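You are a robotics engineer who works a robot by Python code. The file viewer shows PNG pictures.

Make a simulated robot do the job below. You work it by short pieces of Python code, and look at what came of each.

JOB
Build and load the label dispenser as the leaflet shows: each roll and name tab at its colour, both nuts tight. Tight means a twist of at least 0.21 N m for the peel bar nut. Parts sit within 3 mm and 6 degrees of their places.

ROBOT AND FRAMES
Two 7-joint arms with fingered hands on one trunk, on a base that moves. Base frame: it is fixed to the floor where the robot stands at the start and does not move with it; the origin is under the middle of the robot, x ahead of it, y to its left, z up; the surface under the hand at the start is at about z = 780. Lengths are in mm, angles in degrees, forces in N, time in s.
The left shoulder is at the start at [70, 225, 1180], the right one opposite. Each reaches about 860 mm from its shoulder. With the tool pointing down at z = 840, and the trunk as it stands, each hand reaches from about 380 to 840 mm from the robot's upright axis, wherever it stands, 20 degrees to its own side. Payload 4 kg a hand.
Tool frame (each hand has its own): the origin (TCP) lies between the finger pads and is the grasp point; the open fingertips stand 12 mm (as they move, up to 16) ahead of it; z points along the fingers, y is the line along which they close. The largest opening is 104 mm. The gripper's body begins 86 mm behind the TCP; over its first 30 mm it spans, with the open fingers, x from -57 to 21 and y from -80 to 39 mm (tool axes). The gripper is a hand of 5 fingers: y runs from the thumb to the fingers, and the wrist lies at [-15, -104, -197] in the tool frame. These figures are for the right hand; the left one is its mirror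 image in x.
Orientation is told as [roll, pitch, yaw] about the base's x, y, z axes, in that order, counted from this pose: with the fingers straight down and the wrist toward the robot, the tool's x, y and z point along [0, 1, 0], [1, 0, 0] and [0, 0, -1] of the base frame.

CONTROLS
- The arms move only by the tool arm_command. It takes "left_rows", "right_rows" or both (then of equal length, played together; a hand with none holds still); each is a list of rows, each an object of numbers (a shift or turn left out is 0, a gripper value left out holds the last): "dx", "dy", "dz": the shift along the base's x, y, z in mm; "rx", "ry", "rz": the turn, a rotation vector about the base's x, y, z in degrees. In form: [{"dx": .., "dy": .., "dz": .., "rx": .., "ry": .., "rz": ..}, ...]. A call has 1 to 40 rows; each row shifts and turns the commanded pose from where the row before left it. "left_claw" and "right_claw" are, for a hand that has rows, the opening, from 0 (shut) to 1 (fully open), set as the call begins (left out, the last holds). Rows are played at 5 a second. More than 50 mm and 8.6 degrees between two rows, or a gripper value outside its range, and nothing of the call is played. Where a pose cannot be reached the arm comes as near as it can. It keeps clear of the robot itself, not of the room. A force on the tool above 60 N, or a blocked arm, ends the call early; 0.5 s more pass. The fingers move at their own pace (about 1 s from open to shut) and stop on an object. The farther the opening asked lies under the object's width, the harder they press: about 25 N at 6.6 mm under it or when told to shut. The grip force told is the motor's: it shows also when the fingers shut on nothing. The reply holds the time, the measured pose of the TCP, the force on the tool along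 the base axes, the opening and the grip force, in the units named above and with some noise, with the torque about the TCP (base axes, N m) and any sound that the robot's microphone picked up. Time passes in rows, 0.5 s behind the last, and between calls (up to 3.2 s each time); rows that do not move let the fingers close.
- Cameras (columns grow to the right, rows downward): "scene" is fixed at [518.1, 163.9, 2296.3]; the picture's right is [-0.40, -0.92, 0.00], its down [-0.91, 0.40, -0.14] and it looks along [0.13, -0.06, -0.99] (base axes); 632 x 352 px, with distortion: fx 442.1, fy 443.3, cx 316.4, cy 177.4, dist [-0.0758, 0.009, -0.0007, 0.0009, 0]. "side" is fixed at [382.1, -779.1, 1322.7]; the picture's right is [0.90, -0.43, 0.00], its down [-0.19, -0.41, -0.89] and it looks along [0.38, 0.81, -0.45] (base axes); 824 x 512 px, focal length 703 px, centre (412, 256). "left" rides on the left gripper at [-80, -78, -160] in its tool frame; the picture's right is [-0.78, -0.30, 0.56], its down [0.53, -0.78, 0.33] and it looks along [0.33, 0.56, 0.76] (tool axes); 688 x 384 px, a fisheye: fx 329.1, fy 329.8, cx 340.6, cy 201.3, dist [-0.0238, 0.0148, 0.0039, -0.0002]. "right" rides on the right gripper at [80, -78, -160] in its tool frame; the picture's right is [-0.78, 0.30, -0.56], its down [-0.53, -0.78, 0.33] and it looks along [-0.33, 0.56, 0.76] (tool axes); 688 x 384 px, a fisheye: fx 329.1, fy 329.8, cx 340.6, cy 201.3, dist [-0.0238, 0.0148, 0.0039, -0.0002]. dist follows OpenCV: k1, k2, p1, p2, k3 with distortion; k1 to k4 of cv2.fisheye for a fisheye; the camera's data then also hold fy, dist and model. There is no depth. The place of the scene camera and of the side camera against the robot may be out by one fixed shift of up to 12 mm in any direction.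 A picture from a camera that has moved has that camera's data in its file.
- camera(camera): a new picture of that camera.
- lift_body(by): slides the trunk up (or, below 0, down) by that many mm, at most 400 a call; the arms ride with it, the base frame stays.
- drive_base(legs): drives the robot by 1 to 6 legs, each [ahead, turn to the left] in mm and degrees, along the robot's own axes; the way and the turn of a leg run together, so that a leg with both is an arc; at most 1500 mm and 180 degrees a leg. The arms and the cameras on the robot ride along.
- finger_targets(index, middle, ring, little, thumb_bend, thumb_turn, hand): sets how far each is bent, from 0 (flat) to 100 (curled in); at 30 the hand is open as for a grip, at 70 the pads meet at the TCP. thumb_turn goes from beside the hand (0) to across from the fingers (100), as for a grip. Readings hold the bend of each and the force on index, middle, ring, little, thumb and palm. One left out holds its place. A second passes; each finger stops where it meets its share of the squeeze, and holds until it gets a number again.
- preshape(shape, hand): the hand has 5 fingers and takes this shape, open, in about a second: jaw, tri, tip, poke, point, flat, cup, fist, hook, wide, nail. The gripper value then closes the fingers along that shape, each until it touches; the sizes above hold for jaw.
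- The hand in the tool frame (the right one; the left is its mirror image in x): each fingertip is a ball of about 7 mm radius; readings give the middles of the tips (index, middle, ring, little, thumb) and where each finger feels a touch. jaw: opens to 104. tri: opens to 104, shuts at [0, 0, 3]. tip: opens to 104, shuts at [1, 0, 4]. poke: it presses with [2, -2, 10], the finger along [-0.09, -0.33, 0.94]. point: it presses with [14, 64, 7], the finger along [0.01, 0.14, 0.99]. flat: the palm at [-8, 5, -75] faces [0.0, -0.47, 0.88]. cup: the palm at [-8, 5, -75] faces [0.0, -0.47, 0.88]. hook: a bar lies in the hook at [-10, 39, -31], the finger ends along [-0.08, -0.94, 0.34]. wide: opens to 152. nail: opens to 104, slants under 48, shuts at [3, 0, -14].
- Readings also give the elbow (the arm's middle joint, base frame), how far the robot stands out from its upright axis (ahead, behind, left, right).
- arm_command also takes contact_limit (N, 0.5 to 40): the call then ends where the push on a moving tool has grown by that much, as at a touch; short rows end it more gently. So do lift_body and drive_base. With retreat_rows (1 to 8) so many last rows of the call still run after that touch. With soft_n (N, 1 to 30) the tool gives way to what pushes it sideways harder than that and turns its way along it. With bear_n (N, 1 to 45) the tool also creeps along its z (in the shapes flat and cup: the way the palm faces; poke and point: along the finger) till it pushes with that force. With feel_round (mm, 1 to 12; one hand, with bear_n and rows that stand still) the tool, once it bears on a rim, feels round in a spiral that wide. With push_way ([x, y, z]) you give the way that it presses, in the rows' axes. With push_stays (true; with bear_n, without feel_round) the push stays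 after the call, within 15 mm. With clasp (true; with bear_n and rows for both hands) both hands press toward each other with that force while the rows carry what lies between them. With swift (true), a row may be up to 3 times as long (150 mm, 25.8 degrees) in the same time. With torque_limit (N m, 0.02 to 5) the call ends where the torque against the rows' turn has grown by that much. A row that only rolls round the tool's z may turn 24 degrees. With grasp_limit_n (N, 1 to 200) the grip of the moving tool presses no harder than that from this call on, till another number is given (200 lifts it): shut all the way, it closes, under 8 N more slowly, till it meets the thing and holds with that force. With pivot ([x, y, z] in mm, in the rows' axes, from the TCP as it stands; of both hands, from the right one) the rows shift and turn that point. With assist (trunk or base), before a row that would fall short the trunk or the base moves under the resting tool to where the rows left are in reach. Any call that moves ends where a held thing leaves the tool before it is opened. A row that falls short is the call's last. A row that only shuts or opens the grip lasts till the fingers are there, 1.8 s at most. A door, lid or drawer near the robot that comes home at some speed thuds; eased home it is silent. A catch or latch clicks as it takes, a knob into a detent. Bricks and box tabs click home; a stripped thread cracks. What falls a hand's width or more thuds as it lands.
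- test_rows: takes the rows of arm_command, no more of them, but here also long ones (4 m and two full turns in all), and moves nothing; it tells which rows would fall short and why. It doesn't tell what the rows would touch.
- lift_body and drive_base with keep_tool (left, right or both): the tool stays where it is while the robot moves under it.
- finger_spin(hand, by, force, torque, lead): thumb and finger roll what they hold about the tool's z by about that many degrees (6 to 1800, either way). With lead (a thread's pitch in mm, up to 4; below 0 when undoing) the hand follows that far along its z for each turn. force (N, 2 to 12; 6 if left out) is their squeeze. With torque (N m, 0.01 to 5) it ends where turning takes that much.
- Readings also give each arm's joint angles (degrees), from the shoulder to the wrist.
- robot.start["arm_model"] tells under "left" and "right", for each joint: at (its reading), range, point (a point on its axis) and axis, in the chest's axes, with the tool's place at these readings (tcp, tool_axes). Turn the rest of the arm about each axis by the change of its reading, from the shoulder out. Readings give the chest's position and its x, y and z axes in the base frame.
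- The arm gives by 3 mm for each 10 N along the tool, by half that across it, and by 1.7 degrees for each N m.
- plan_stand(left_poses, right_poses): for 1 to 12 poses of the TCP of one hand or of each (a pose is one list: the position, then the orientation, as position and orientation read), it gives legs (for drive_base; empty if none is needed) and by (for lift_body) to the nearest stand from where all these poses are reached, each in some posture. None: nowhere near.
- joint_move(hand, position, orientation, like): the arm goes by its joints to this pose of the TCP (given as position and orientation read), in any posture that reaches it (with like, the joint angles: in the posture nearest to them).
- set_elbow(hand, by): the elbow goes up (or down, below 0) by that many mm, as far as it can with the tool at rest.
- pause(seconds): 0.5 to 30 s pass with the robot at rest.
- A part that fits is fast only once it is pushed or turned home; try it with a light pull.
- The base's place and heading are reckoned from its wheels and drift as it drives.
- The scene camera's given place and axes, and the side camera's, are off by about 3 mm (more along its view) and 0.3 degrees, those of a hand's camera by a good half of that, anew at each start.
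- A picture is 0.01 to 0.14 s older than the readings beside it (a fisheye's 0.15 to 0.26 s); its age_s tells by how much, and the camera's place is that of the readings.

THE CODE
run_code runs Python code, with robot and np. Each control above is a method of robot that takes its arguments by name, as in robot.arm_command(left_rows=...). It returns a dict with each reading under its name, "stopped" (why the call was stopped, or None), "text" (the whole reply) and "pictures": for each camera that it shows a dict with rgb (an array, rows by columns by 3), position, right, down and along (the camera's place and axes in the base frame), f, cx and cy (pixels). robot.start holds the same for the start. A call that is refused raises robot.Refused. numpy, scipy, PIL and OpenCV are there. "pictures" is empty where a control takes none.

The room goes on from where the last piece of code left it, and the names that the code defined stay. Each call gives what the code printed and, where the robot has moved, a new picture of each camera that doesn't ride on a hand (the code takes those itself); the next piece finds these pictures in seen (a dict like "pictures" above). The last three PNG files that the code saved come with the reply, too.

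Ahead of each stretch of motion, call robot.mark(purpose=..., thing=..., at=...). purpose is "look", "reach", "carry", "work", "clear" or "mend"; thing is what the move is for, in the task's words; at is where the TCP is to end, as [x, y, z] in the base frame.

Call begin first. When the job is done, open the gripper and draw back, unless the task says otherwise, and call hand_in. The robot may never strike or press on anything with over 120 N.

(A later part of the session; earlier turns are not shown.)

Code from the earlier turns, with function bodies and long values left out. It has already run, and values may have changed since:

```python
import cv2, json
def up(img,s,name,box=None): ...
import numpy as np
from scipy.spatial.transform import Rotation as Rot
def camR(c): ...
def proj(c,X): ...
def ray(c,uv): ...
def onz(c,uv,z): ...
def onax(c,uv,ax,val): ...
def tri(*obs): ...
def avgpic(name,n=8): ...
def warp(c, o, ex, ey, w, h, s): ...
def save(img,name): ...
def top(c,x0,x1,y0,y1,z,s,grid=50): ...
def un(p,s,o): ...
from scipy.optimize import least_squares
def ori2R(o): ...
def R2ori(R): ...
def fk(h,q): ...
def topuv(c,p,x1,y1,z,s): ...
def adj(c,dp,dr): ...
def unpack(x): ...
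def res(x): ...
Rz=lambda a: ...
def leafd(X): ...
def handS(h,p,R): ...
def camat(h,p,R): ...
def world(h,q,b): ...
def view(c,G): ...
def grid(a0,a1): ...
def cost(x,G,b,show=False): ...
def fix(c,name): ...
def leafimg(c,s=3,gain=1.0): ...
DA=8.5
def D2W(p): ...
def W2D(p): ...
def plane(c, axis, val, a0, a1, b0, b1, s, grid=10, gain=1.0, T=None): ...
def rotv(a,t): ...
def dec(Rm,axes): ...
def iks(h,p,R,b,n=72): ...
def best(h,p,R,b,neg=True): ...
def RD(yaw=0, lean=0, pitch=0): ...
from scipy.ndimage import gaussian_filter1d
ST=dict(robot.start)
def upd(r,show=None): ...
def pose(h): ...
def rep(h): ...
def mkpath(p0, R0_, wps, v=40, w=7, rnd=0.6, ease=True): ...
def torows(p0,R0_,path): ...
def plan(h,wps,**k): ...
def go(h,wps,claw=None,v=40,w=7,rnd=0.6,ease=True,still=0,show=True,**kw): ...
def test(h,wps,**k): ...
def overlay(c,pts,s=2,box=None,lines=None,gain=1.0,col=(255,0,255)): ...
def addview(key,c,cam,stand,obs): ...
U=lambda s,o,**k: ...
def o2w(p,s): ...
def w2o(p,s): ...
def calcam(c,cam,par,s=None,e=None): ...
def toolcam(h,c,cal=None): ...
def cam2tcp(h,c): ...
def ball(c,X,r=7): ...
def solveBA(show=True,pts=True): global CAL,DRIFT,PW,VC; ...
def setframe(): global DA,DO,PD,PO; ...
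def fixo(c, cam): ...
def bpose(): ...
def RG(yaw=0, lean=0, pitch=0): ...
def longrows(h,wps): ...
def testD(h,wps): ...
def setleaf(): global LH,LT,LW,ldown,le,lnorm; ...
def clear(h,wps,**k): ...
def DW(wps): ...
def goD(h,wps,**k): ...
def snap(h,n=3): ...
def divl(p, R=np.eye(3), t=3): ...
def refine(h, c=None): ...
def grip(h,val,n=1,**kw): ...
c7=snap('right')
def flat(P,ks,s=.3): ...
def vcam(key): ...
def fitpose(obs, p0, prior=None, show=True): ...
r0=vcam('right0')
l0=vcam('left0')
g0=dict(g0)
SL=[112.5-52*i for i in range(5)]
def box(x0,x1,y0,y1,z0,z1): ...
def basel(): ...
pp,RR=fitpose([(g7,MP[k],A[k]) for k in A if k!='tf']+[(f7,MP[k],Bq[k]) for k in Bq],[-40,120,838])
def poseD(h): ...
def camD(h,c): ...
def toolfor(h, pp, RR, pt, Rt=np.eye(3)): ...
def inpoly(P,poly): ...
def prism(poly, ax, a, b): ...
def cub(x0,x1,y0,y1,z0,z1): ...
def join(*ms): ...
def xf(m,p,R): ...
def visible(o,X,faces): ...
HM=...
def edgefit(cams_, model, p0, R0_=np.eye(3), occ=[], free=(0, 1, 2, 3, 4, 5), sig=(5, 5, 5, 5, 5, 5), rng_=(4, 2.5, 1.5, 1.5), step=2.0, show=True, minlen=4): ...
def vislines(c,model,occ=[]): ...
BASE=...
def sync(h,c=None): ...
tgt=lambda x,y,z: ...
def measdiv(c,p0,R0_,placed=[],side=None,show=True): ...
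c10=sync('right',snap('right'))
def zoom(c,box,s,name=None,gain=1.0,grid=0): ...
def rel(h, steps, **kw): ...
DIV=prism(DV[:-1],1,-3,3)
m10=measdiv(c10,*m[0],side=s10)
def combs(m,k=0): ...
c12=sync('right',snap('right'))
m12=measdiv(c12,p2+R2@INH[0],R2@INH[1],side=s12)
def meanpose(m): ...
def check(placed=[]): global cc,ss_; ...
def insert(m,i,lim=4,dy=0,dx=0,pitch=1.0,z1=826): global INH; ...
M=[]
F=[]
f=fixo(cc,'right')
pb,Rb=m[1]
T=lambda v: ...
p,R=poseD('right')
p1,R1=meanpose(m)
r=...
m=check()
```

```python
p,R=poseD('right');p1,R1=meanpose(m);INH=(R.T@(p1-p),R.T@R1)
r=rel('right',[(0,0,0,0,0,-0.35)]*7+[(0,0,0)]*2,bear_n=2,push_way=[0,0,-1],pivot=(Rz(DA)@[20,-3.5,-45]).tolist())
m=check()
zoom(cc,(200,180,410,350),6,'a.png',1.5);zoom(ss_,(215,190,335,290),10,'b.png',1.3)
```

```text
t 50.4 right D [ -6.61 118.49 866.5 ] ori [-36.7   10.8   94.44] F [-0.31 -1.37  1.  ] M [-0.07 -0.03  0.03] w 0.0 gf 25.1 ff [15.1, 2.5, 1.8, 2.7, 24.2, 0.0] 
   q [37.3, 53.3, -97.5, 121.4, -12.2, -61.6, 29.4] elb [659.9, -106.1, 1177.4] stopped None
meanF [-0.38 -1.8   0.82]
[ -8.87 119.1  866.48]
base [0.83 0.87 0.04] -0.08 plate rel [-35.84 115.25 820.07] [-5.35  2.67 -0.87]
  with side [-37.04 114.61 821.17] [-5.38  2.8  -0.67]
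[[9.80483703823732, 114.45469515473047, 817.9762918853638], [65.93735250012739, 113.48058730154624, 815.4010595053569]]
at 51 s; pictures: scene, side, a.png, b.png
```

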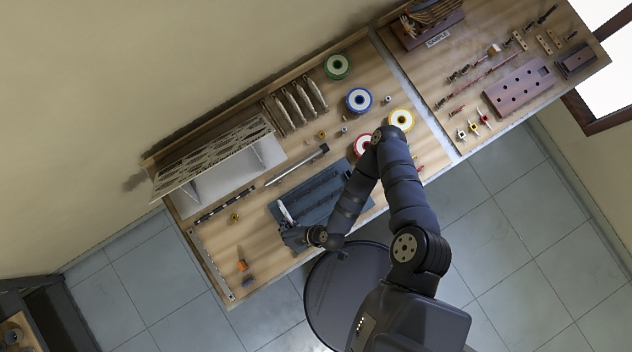

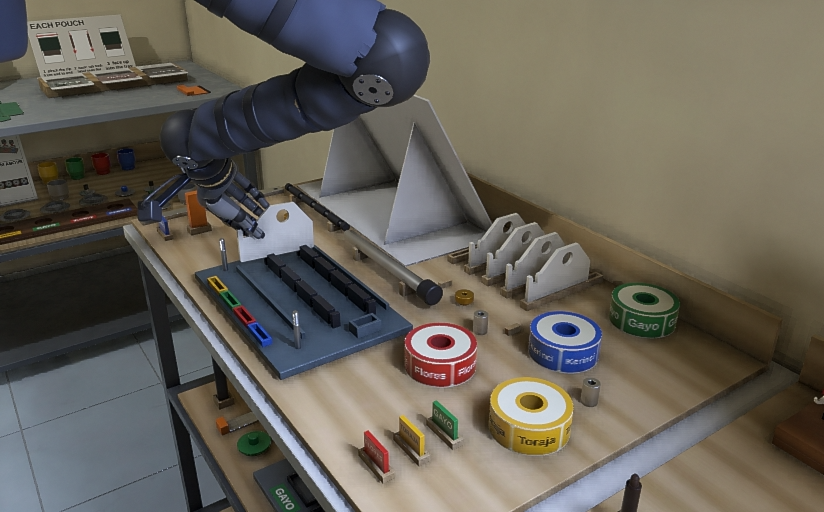

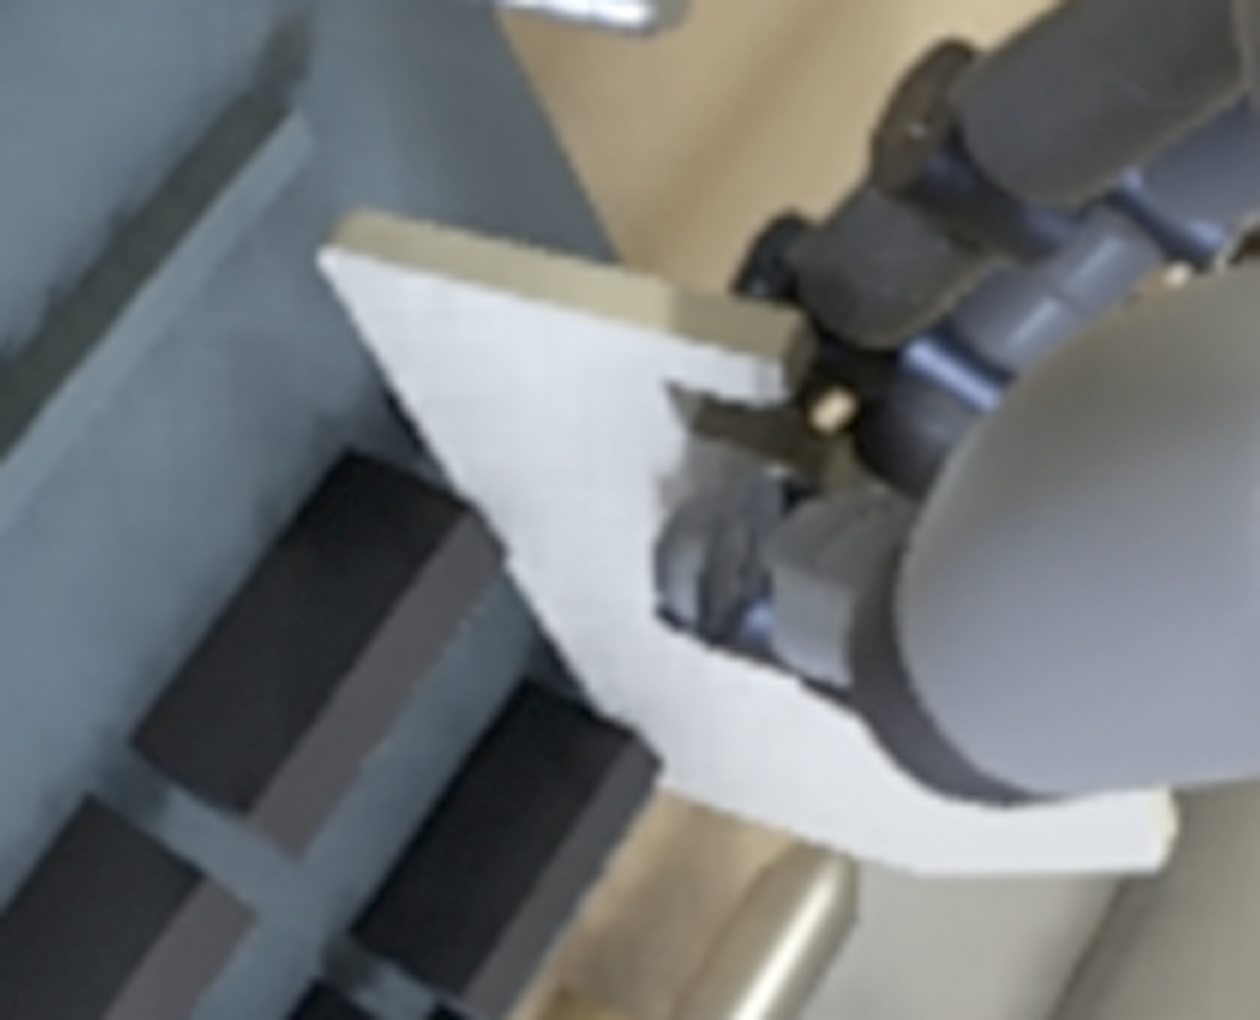

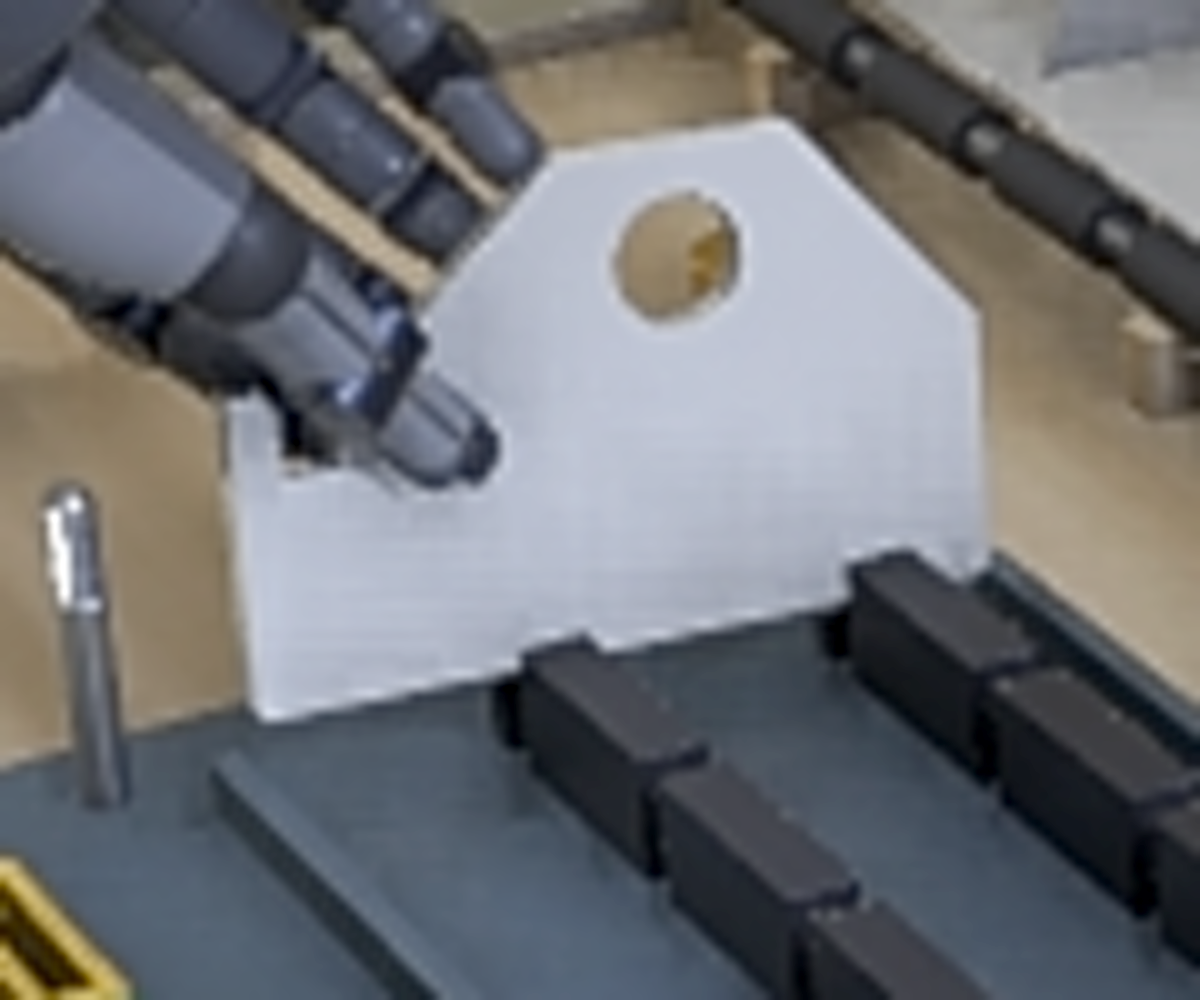

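```python
p,R=poseD('right');p1,R1=meanpose(m);INH=(R.T@(p1-p),R.T@R1)
r=rel('right',[(0.25,-0.3,-1,1.8,-0.9,0.5)]*3+[(0,0,-2.5)]*7,contact_limit=5,pivot=(Rz(DA)@[20,-4.5,-42]).tolist())
m=check()
zoom(cc,(200,180,410,350),6,'a.png',1.5);zoom(ss_,(215,190,335,290),10,'b.png',1.3)
```

```text
t 53.6 right D [ -7.25 113.13 849.  ] ori [-40.2    5.7   95.54] F [ 0.86 -0.94  0.8 ] M [ 0.01 -0.12  0.01] w 0.0 gf 25.1 ff [16.9, 2.6, 2.7, 3.5, 22.8, 0.0] 
   q [31.5, 54.2, -97.2, 117.9, -26.8, -56.9, 36.8] elb [645.2, -124.8, 1163.9] stopped stopped in row 10 (right hand): the force on the tool changed by as much as was asked; the commanded pose now lies on the row's line, as far along as the tool got
meanF [-0.11  0.16  1.7 ]
[-11.18 112.28 848.5 ]
base [-0.71 -0.73  0.44] -0.04 plate rel [-34.35 113.95 800.32] [ 0.45 -0.67  0.11]
  with side [-35.42 113.07 801.28] [ 0.25 -0.92  0.37]
[[11.351726640023312, 114.03762183429058, 800.851444661994], [67.54781506286481, 114.14401885341428, 801.5059105866269]]
at 54 s; pictures: scene, side, a.png, b.png
```

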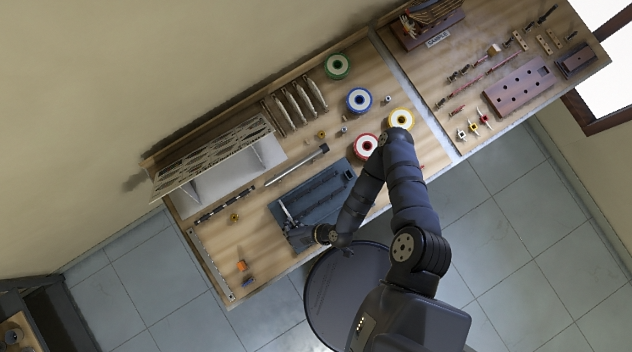

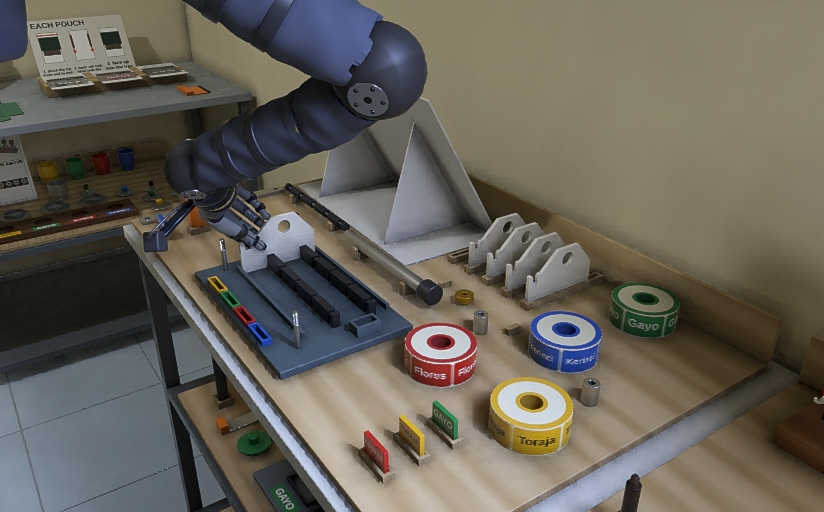

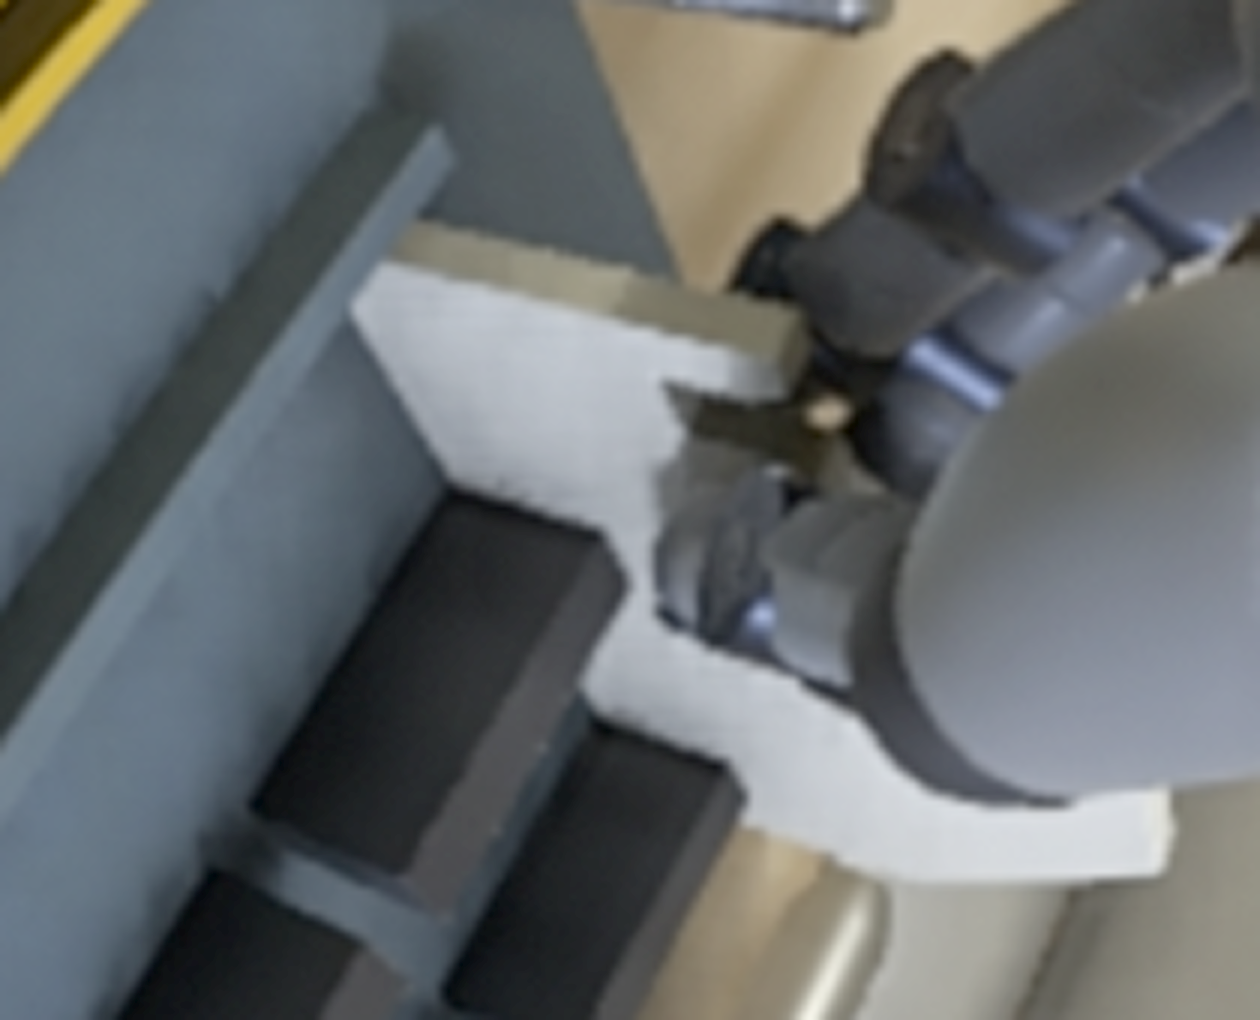

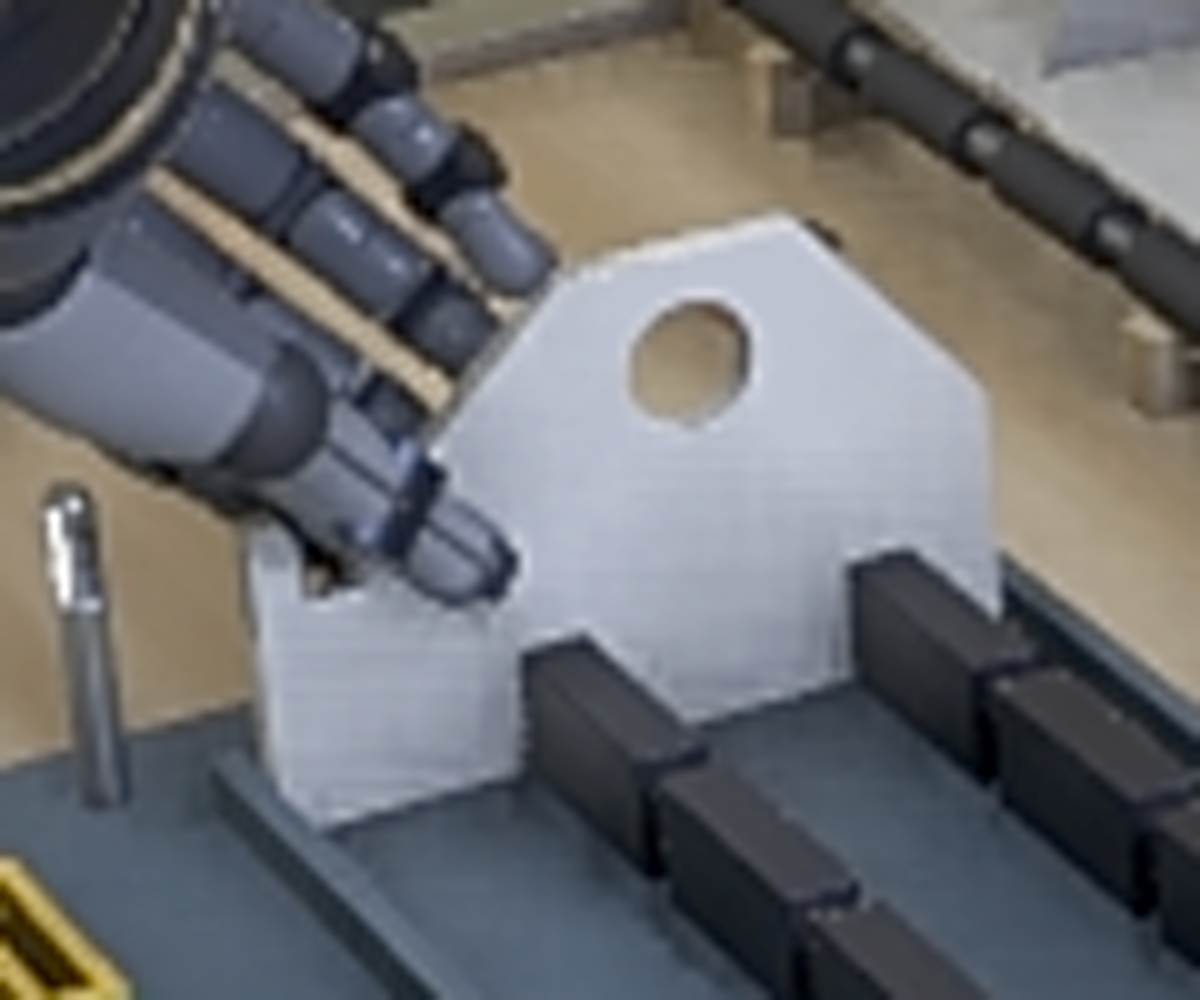

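```python
def detect(c,X,Dv,faces,mk,rg):
    im=c['rgb'].astype(np.float32)/255;u=proj(c,D2W(X));H,W_=im.shape[:2]
    ok=(u[:,0]>5)&(u[:,0]<W_-6)&(u[:,1]>5)&(u[:,1]<H-6)
    if c.get('model')=='fisheye': ok&=np.hypot(u[:,0]-c['cx'],u[:,1]-c['cy'])<345
    if mk is not None: ok&=~inpoly(u,mk)
    i=np.where(ok)[0];i=i[visible(W2D(c['position']),X[i],faces)]
    u=u[i];t=proj(c,D2W(X[i]+Dv[i]))-u;tl=np.linalg.norm(t,axis=1);t/=tl[:,None];n=np.c_[-t[:,1],t[:,0]]
    ss=np.arange(-rg-1,rg+1.01,.25);pr=0
    for k in(-1,0,1):
        q=(u[:,None]+ss[None,:,None]*n[:,None]+k*t[:,None]).astype(np.float32);pr=pr+cv2.remap(im,q[...,0],q[...,1],cv2.INTER_CUBIC)/3
    g=np.linalg.norm(pr[:,4:]-pr[:,:-4],axis=2)/np.sqrt(pr.mean((1,2))+.02)[:,None];s2=ss[2:-2];g=gaussian_filter1d(g,1,axis=1)
    j=np.argmax(g*np.exp(-.5*(s2/(1.3*rg))**2),1);ar=np.arange(len(j))
    for _ in range(3):
        j=np.clip(j,1,len(s2)-2);j=j+(g[ar,j+1]>g[ar,j])-(g[ar,j-1]>g[ar,j])
    good=(j>0)&(j<len(s2)-1);j=np.clip(j,1,len(s2)-2);g0,g1,g2=g[ar,j-1],g[ar,j],g[ar,j+1];good&=(g1>0.03)&(tl>.15)
    off=s2[j]+.25*np.clip(.5*(g0-g2)/(g0-2*g1+g2-1e-9),-1,1)
    return i[good],(u+n*off[:,None])[good],n[good],np.minimum(g1[good]/.12,1)
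def mkbase(q):
    zb,zc,xa,xb,w,gap,pit,ew,r1,r2,rw,rh,h0,h1,hl,hz,hy=q
    sl=[8.5+pit*(2-i) for i in range(5)];e=[sl[0]+gap+ew]+sl+[sl[-1]-gap-ew]
    return join(*[cub(x0,x0+w,b+gap/2,a-gap/2,zb,zc) for x0 in(xa,xb) for a,b in zip(e[:-1],e[1:])],cub(r1-rw,r1,sl[-1]-10,sl[0]+10,zb,zb+rh),cub(r2,r2+rw,sl[-1]-10,sl[0]+10,zb,zb+rh),*[cub(h0,h1,y-pit/2-hl/2+hy,y-pit/2+hl/2+hy,zb,hz) for y in sl[:4]],cub(-97.5,97.5,-157.3,157.3,zb-12,zb))
q0=np.array([802.5,824,4.3,60.5,12,7,52,6,-36.6,89.5,5,8,-94,-80.2,48.6,813.2,0]);qs=np.array([1,1,1,1,1,1,.3,1,1,1,1,1,1,1,1,1,1.])
E0=np.array(mkbase(q0)[1]);J=np.array([np.array(mkbase(q0+np.eye(len(q0))[k])[1])-E0 for k in range(len(q0))])
ei=[];tt=[]
for k,(a,b) in enumerate(E0):
    L=np.linalg.norm(b-a)
    if L>4:
        for t in np.linspace(1.5/L,1-1.5/L,max(2,int(L/3))): ei.append(k);tt.append(t)
ei=np.array(ei);tt=np.array(tt)[:,None];S0_=E0[ei,0]*(1-tt)+E0[ei,1]*tt;JS=J[:,ei,0]*(1-tt)+J[:,ei,1]*tt;DvS=E0[ei,1]-E0[ei,0];DvS/=np.linalg.norm(DvS,axis=1)[:,None]
cseat,sseat,mseat=cc,ss_,m
VW=[(fixo(c7,'right'),HM['closed'],xf(DIV,pp,RR)[0]),(fixo(c10,'right'),HM['closed'],xf(DIV,*m10[0])[0]),(fixo(c12,'right'),HM['closed'],xf(DIV,*m12[0])[0]),(fixo(cc,'right'),HM['closed'],xf(DIV,*m[0])[0]),(r0,None,[]),(l0,None,[]),(g0,None,[])]
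x=np.zeros(len(q0)+6*len(VW));nq=len(q0)
def vw(x,k): return x[nq+6*k:nq+6*k+3],Rot.from_rotvec(np.radians(x[nq+6*k+3:nq+6*k+6])).as_matrix()
CEN=np.array([0,50,815.])
for rg in (3,2,1.5):
    data=[]
    for k,(c,mk,occ) in enumerate(VW):
        t,R=vw(x,k);S=S0_+np.tensordot(x[:nq],JS,1);mb=xf(xf(mkbase(q0+x[:nq]),-CEN,np.eye(3)),CEN+t,R)
        data.append(detect(c,(S-CEN)@R.T+CEN+t,DvS,mb[0]+occ,mk,rg))
    def rs_(x):
        S=S0_+np.tensordot(x[:nq],JS,1);r=[x[:nq]/qs/2,(x[nq:].reshape(-1,6)/[.7,.7,.7,.1,.1,.1]).ravel()]
        for k,((c,mk,occ),(i,u,n,w)) in enumerate(zip(VW,data)):
            t,R=vw(x,k);r.append(np.sum((proj(c,D2W((S[i]-CEN)@R.T+CEN+t))-u)*n,1)*w)
        return np.concatenate(r)
    s=least_squares(rs_,x,loss='soft_l1',f_scale=.4,max_nfev=15);x=s.x
print(dict(zip('zb zc xa xb w gap pit ew r1 r2 rw rh h0 h1 hl hz hy'.split(),(q0+x[:nq]).round(2).tolist())));print(x[nq:].reshape(-1,6),np.median(abs(s.fun)))
QB=q0+x[:nq]
```

```text
{'zb': 804.51, 'zc': 825.55, 'xa': 3.73, 'xb': 59.8, 'w': 11.77, 'gap': 7.48, 'pit': 52.0, 'ew': 6.25, 'r1': -37.08, 'r2': 88.13, 'rw': 5.19, 'rh': 9.29, 'h0': -93.43, 'h1': -79.73, 'hl': 47.64, 'hz': 814.91, 'hy': -0.33}
[[-0.59 -0.86 -0.65  0.17 -0.13 -0.07]
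 [-0.5  -0.17  0.73  0.13 -0.05 -0.06]
 [-1.5   0.41 -0.49  0.05 -0.02  0.02]
 [-1.78 -1.04 -0.22  0.04 -0.13 -0.12]
 [-0.71  0.19  0.31  0.17 -0.8  -0.12]
 [-0.15 -0.47  0.4   0.31 -0.76  0.06]
 [-0.92 -0.08  0.42  0.04 -0.37 -0.1 ]] 0.19670403146364898
at 54 s; pictures: none, as the robot has not moved
```

```python
RACK=[-18.5,-62.4,-106.5,-150.5,-194.5]
Rpk=Rz(DA)@ori2R([-40.5,4.5,97.5])
def release_div(i):
    sync('right');p,R=poseD('right')
    robot.mark(purpose='clear',thing='divider %d'%(i+1),at=D2W(p+[-22,0,55]).round().tolist())
    grip('right',0.16,n=2)
    return [(p+[-22,0,30],None,25),(p+[-15,-10,62],None)]
def reach_div(j,pre):
    robot.mark(purpose='reach',thing='divider %d'%(j+1),at=D2W([300,RACK[j],836]).round().tolist())
    wp=pre+[([130,RACK[j]/2,915],Rpk),([262,RACK[j],884],Rpk)]
    test('right',DW(wp));goD('right',wp,still=1)
    c=sync('right',snap('right'));f=fixo(c,'right')
    others=sum([xf(DIV,np.array([272,RACK[k],789.5]),np.eye(3))[0] for k in range(j+1,5)],[])
    racks=sum([cub(266,424,RACK[k]-8,RACK[k]+8,789,803)[0] for k in range(5)],[])
    q,Q=edgefit([(f,HM['closed'],1)],DIV,[272,RACK[j],789.5],occ=others+racks,sig=(1.5,1.5,1,1.5,.2,.5))
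    save(overlay(f,None,5,(150,190,410,384),vislines(f,xf(DIV,q,Q),others+racks)),'a.png');return q,Q
pre=release_div(0)
q,Q=reach_div(1,pre)
```

```text
t 55.5 right D [ -6.83 113.16 849.1 ] ori [-39.8    5.5   95.54] F [-0.27  0.24  1.2 ] M [ 0.02  0.01 -0.02] w 17.4 gf 0.0 ff [0.0, 0.0, 0.1, 0.0, 0.0, 0.0] 
   q [31.6, 54.4, -97.2, 117.9, -26.5, -56.5, 36.9] elb [649.5, -131.7, 1168.6] stopped None
  tips [[5.7, 15.7, 4.3], [-11.3, 15.3, 3.9], [-28.1, 16.0, 0.2], [-43.0, 16.4, -11.6], [0.9, -17.9, 3.4]]
every row is in reach
right fingertips at the last pose, as now bent (base frame): [[864.0, 90.0, 876.0], [876.0, 93.0, 888.0], [886.0, 98.0, 902.0], [889.0, 101.0, 920.0], [877.0, 60.0, 884.0]]
t 59.0 right D [258.41 -61.67 884.  ] ori [-40.5    4.6   97.74] F [0.  0.  0.1] M [ 0.01 -0.04  0.01] w 17.0 gf 0.1 ff [0.1, 0.0, 0.0, 0.0, 0.0, 0.1] 
   q [44.6, 78.3, -94.3, 85.8, -123.5, -9.1, 143.1] elb [659.2, -205.1, 1291.0] stopped None
fit [269.89 -61.82 788.36] rot [ 0.22 -0.03 -0.25] d [-2.11  0.58 -1.14  0.22 -0.03 -0.25] n [172] mad 0.33
at 59 s; pictures: scene, side, a.png
```

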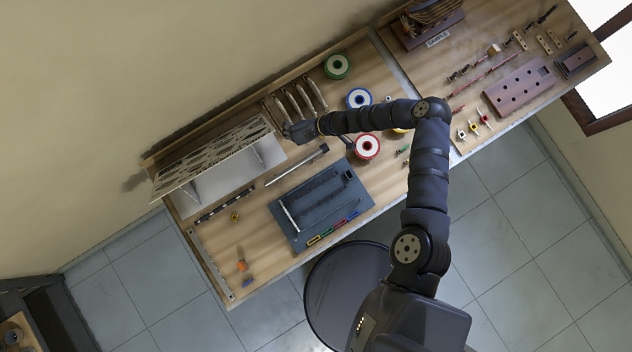

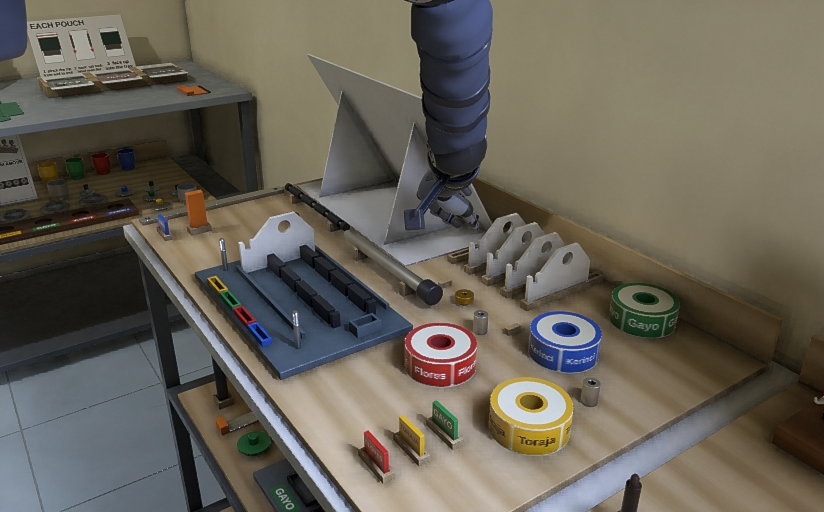

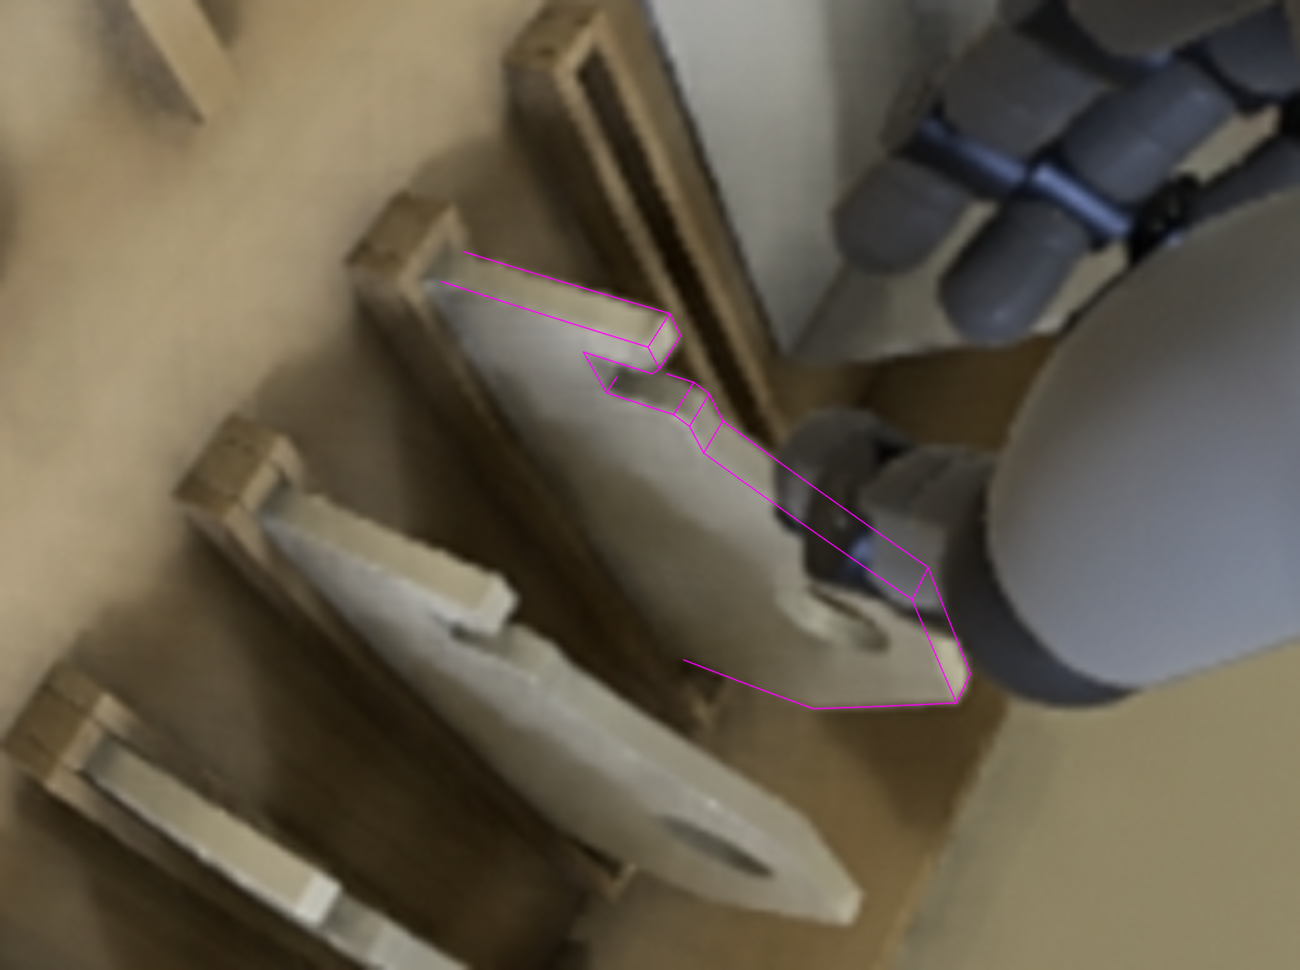

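```python
def pick_div(j,q,Q,i):
    global INH
    g=q+Q@[28,-0.3,47]
    goD('right',[(g,Rpk)],v=18,rnd=0.5,show=False);r=grip('right',0.0)
    sync('right');p,R=poseD('right');INH=(R.T@(q-p),R.T@Q)
    tp=np.array([-35.4,SL[i]+1.3,832])+(p-q)
    robot.mark(purpose='carry',thing='divider %d'%(j+1),at=D2W(tp-[0,0,30]).round().tolist())
    wp=[(p+[0,0,18],None,14),(p+[-35,0,55],None,35),([110,(p[1]+tp[1])/2-15,897],None),(tp+[4,-3,8],None),(tp,None,10)]
    goD('right',wp,rnd=0.4,still=2);print(ST['right_touch'])
def look_div(placed,wide=False):
    global cc,ss_
    cc=sync('right',snap('right'));ss_=avgpic('side',4);p2,R2=poseD('right');p1,R1=p2+R2@INH[0],R2@INH[1]
    f=fixo(cc,'right')
    p1,R1=edgefit([(f,HM['closed'],1)],DIV,p1,R1,rng_=(8,6,4,2.5),show=False)
    m=measdiv(cc,p1,R1,placed,side=ss_);print(combs(m).round(2).tolist(),combs(m,2).round(2).tolist())
    save(overlay(f,None,5,(170,170,420,370),vislines(f,join(xf(DIV,*m[0]),xf(BASE,*m[1]))),1.5),'a.png');return m
pick_div(1,q,Q,1)
m=look_div([0])
```

```text
t 61.5 right D [300.33 -62.13 837.7 ] ori [-40.4    4.8   97.64] F [-0.51 -0.02 -0.2 ] M [ 0.01 -0.01  0.  ] w 1.8 gf 24.4 ff [10.0, 3.2, 1.3, 0.0, 14.4, 0.0] 
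   q [51.3, 67.2, -106.7, 67.0, -133.0, -18.0, 158.3] elb [679.5, -152.6, 1254.6] stopped None
  tips [[4.5, 7.8, 3.9], [-11.2, 5.7, 2.8], [-28.0, 4.1, 1.0], [-42.7, 4.0, -11.8], [0.2, -9.1, 1.8]]
t 65.0 right D [ -5.52  61.85 880.8 ] ori [-40.5    4.1   97.64] F [ 0.33 -0.46 -0.6 ] M [ 0.01  0.05 -0.01] w 0.1 gf 25.6 ff [15.9, 4.4, 3.3, 0.0, 23.6, 0.0] 
   q [24.4, 66.3, -92.1, 125.4, -33.6, -50.6, 38.1] elb [645.5, -187.0, 1212.4] stopped None
[[7.0, 4.5, 4.4], [-8.8, 2.1, 1.4], [-26.0, -2.9, -0.6], None, [0.6, -2.5, 3.3]]
base [ 0.7   0.94 -0.51] -0.05 plate rel [-35.35  68.69 830.72] [ 1.78 -0.   -6.97]
  with side [-35.14  68.87 830.59] [ 1.77  0.07 -7.04]
[[10.01, 63.14, 830.63], [65.79, 56.32, 830.52]] [[10.21, 63.27, 830.45], [65.99, 56.39, 830.28]]
at 65 s; pictures: scene, side, a.png
```

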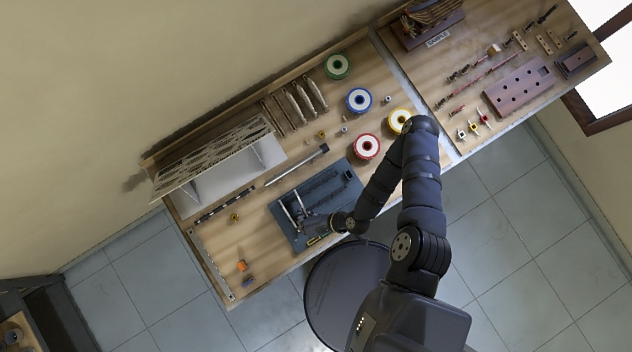

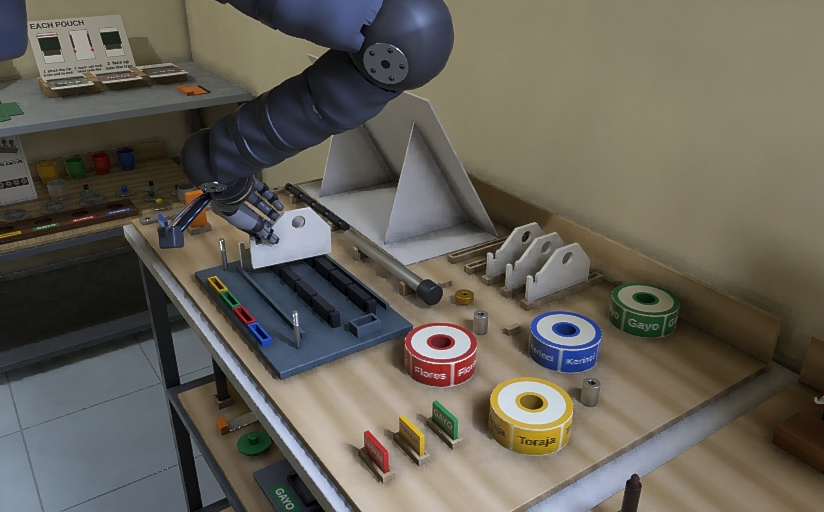

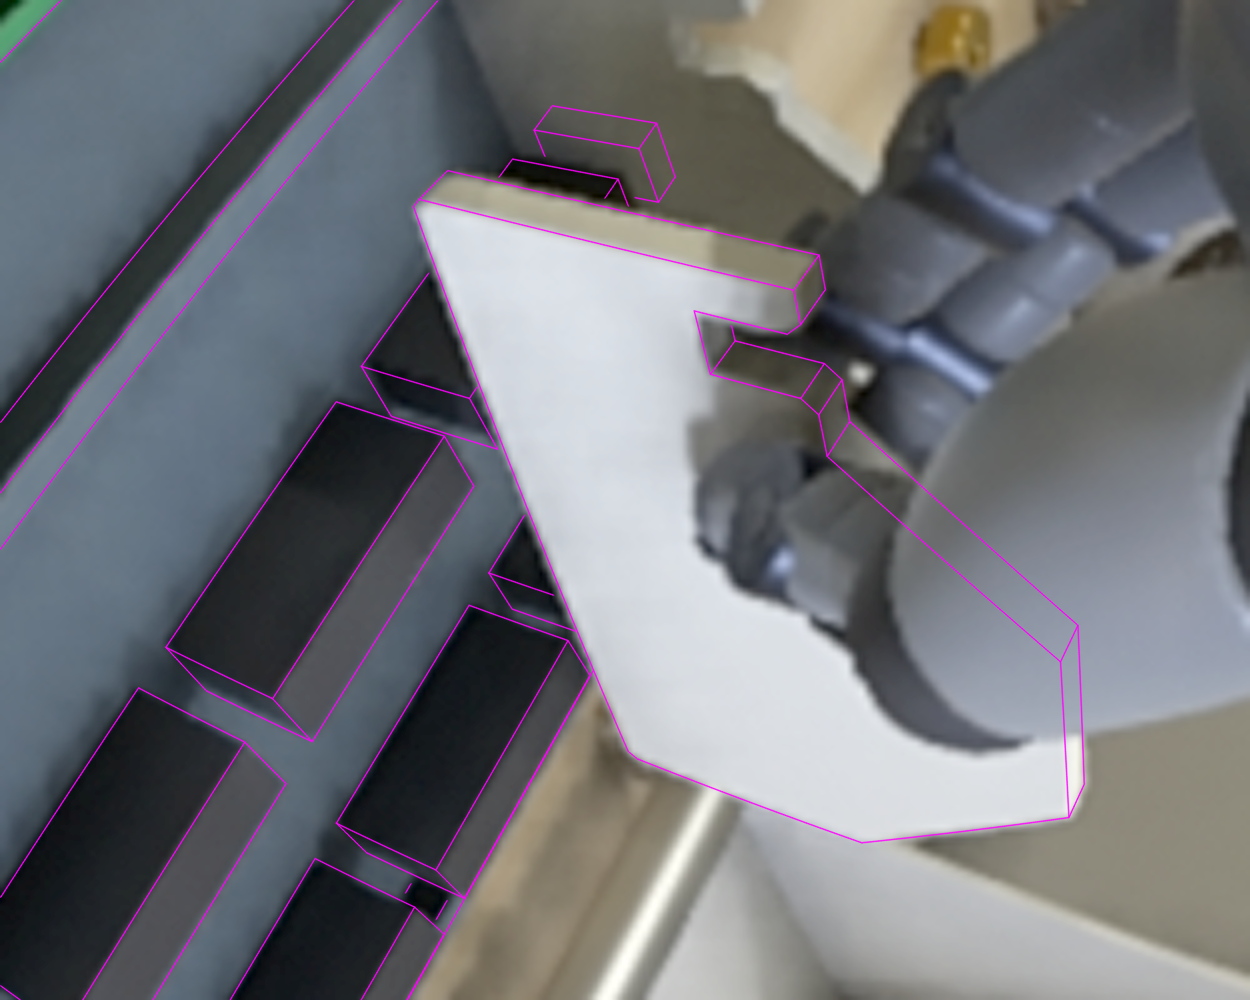

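```python
BY=1.3;BP=-0.7
def align(m,i,z=826,dy=0,roll=0,move=True):
    global INH
    p1,R1=meanpose(m);pb,Rb=m[1];p,R=poseD('right');INH=(R.T@(p1-p),R.T@R1)
    Rp=Rot.from_euler('xy',[roll,BP],degrees=True).as_matrix()
    a=toolfor('right',p1,R1,Rb@[-35.0,SL[i]+BY+dy,z]+pb,Rb@Rp);print('corr',a[0]-p,np.degrees(Rot.from_matrix(a[1]@pose('right')[1].T).as_rotvec()))
    if move: goD('right',[a],v=8,w=3,rnd=0.4,still=2)
    return a
align(m,1)
m=look_div([0])
```

```text
corr [ 0.16 -2.14 -4.17] [-1.68 -1.    7.  ]
t 66.3 right D [ -3.63  59.03 877.  ] ori [-41.     6.4  104.24] F [ 0.17 -0.23 -0.2 ] M [-0.03  0.03 -0.03] w 0.0 gf 25.2 ff [16.0, 3.7, 3.8, 0.0, 23.3, 0.0] 
   q [25.9, 68.2, -93.2, 124.4, -33.4, -44.2, 33.8] elb [645.0, -188.5, 1221.8] stopped None
base [0.37 0.79 0.23] -0.06 plate rel [-32.7   60.54 825.58] [-0.37 -1.46  0.14]
  with side [-32.62  60.64 825.57] [-0.36 -1.39  0.11]
[[12.98, 60.66, 826.74], [69.17, 60.8, 828.17]] [[13.07, 60.73, 826.68], [69.25, 60.84, 828.03]]
at 66 s; pictures: scene, side, a.png
```

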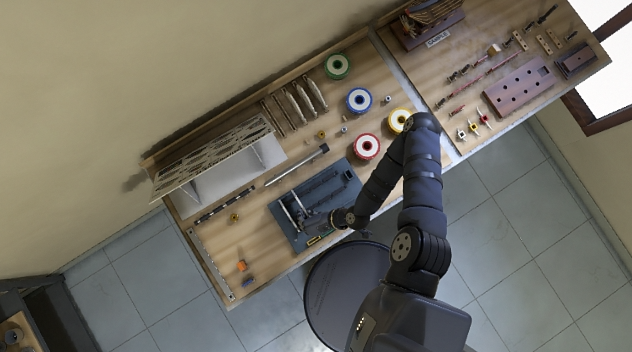

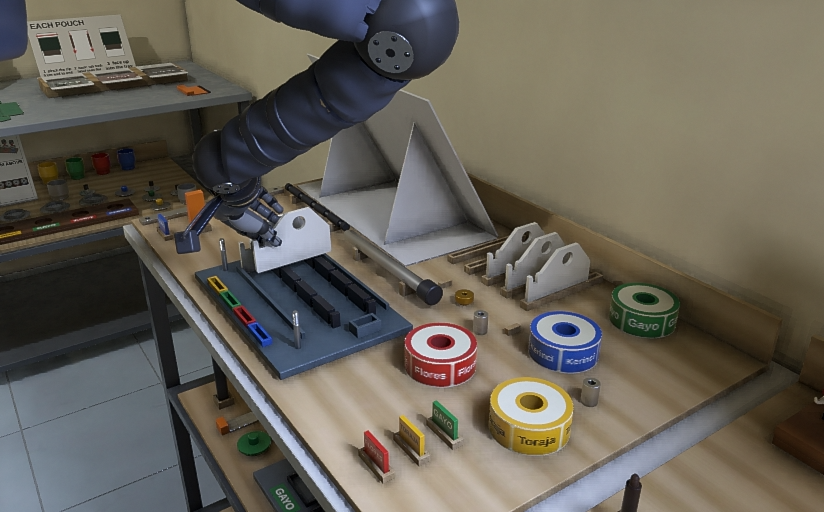

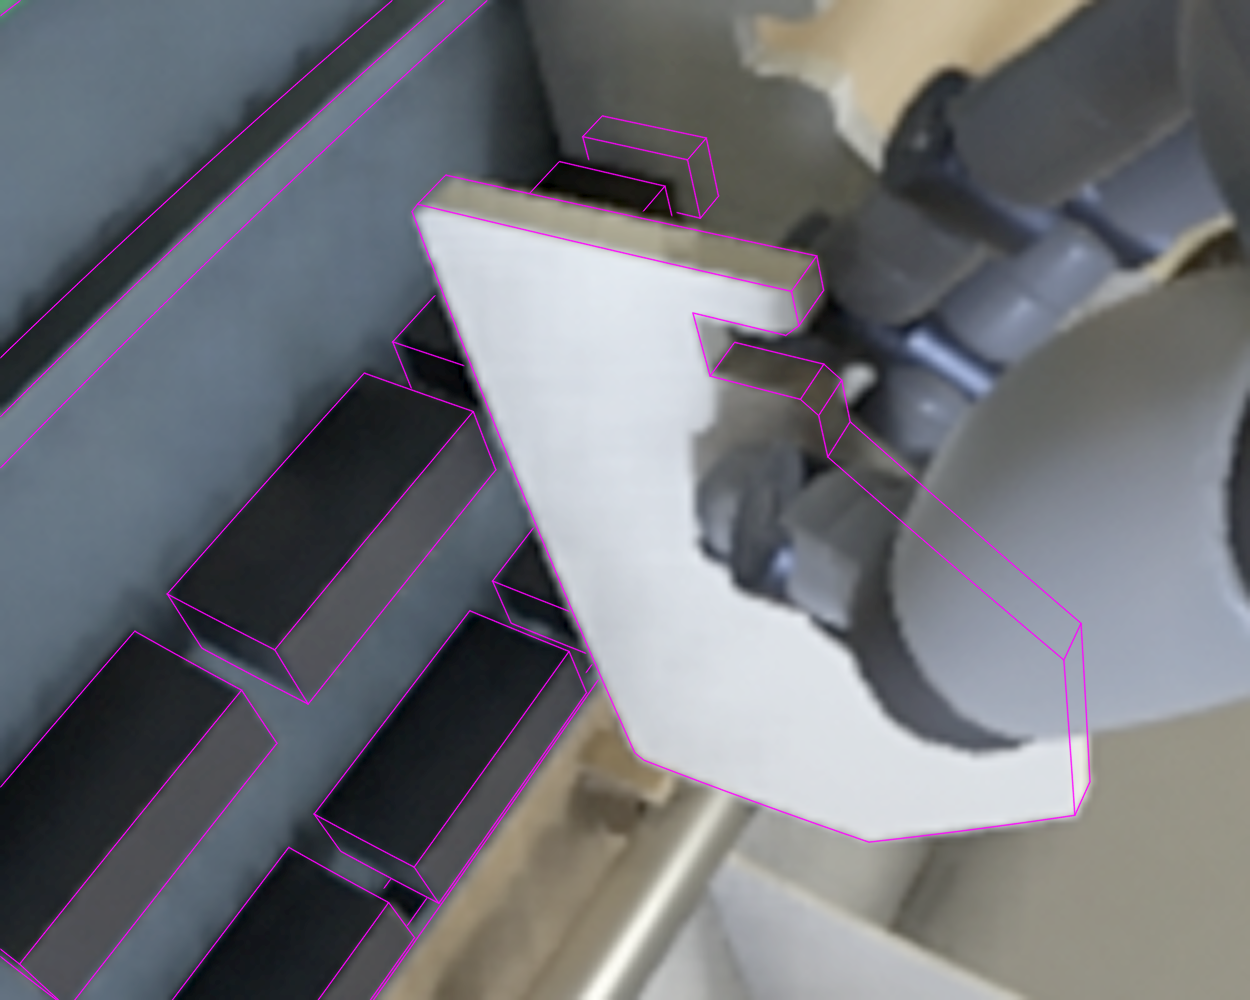

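```python
upd(robot.pause(seconds=0.7),'right');print(ST['chest position'])
m=look_div([0])
def lower(m,i,dy=0,lim=4):
    a=align(m,i,z=825.3,dy=dy,move=False)
    rows=torows(*pose('right'),[(D2W(a[0]),a[1])])+[{'dz':-d} for d in [0,.6,.8,1,1.5,2]+[3]*7]
    r=upd(robot.arm_command(right_rows=rows,contact_limit=lim),'right')
    upd(robot.pause(seconds=0.5));print('meanF',np.array(ST['right_mean force'])@Rz(DA),np.array(ST['right_moment'])@Rz(DA))
lower(m,1)
m=look_div([0])
```

```text
t 67.0 right D [ -3.62  59.12 877.2 ] ori [-41.     6.2  104.24] F [ 0.25 -0.34 -0.3 ] M [ 0.    0.01 -0.02] w 0.0 gf 25.1 ff [16.1, 3.6, 3.8, 0.0, 23.3, 0.0] 
   q [25.9, 68.2, -93.2, 124.4, -33.4, -44.3, 33.8] elb [645.0, -188.5, 1221.8] stopped None
[176.3, 75.7, 1349.6]
base [0.33 0.64 0.29] -0.03 plate rel [-32.6   60.84 825.65] [-0.32 -1.45  0.06]
  with side [-32.58  60.88 825.72] [-0.35 -1.36  0.03]
[[13.08, 60.89, 826.81], [69.26, 60.95, 828.23]] [[13.1, 60.91, 826.81], [69.29, 60.95, 828.14]]
corr [-1.79  0.63 -0.72] [ 0.22  0.75 -0.04]
t 69.1 right D [ -7.18  60.29 873.4 ] ori [-40.4    5.7  104.24] F [-0.46 -0.33  0.7 ] M [ 0.    0.01 -0.01] w 0.0 gf 24.6 ff [16.0, 4.0, 4.2, 0.0, 23.9, 0.1] 
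   q [25.4, 67.9, -93.0, 123.8, -34.0, -43.5, 34.9] elb [647.4, -188.4, 1221.3] stopped stopped in row 8 (right hand): the force on the tool changed by as much as was asked; the commanded pose now lies on the row's line, as far along as the tool got
meanF [-0.37 -0.08  0.61] [ 0.04 -0.03  0.01]
base [ 0.76  0.81 -1.4 ] 0.03 plate rel [-35.23  60.89 822.83] [-0.62 -0.91  1.07]
  with side [-35.37  60.77 823.04] [-0.69 -0.83  1.09]
[[10.45, 61.75, 823.55], [66.64, 62.81, 824.44]] [[10.32, 61.64, 823.7], [66.5, 62.71, 824.5]]
at 70 s; pictures: scene, side, a.png
```

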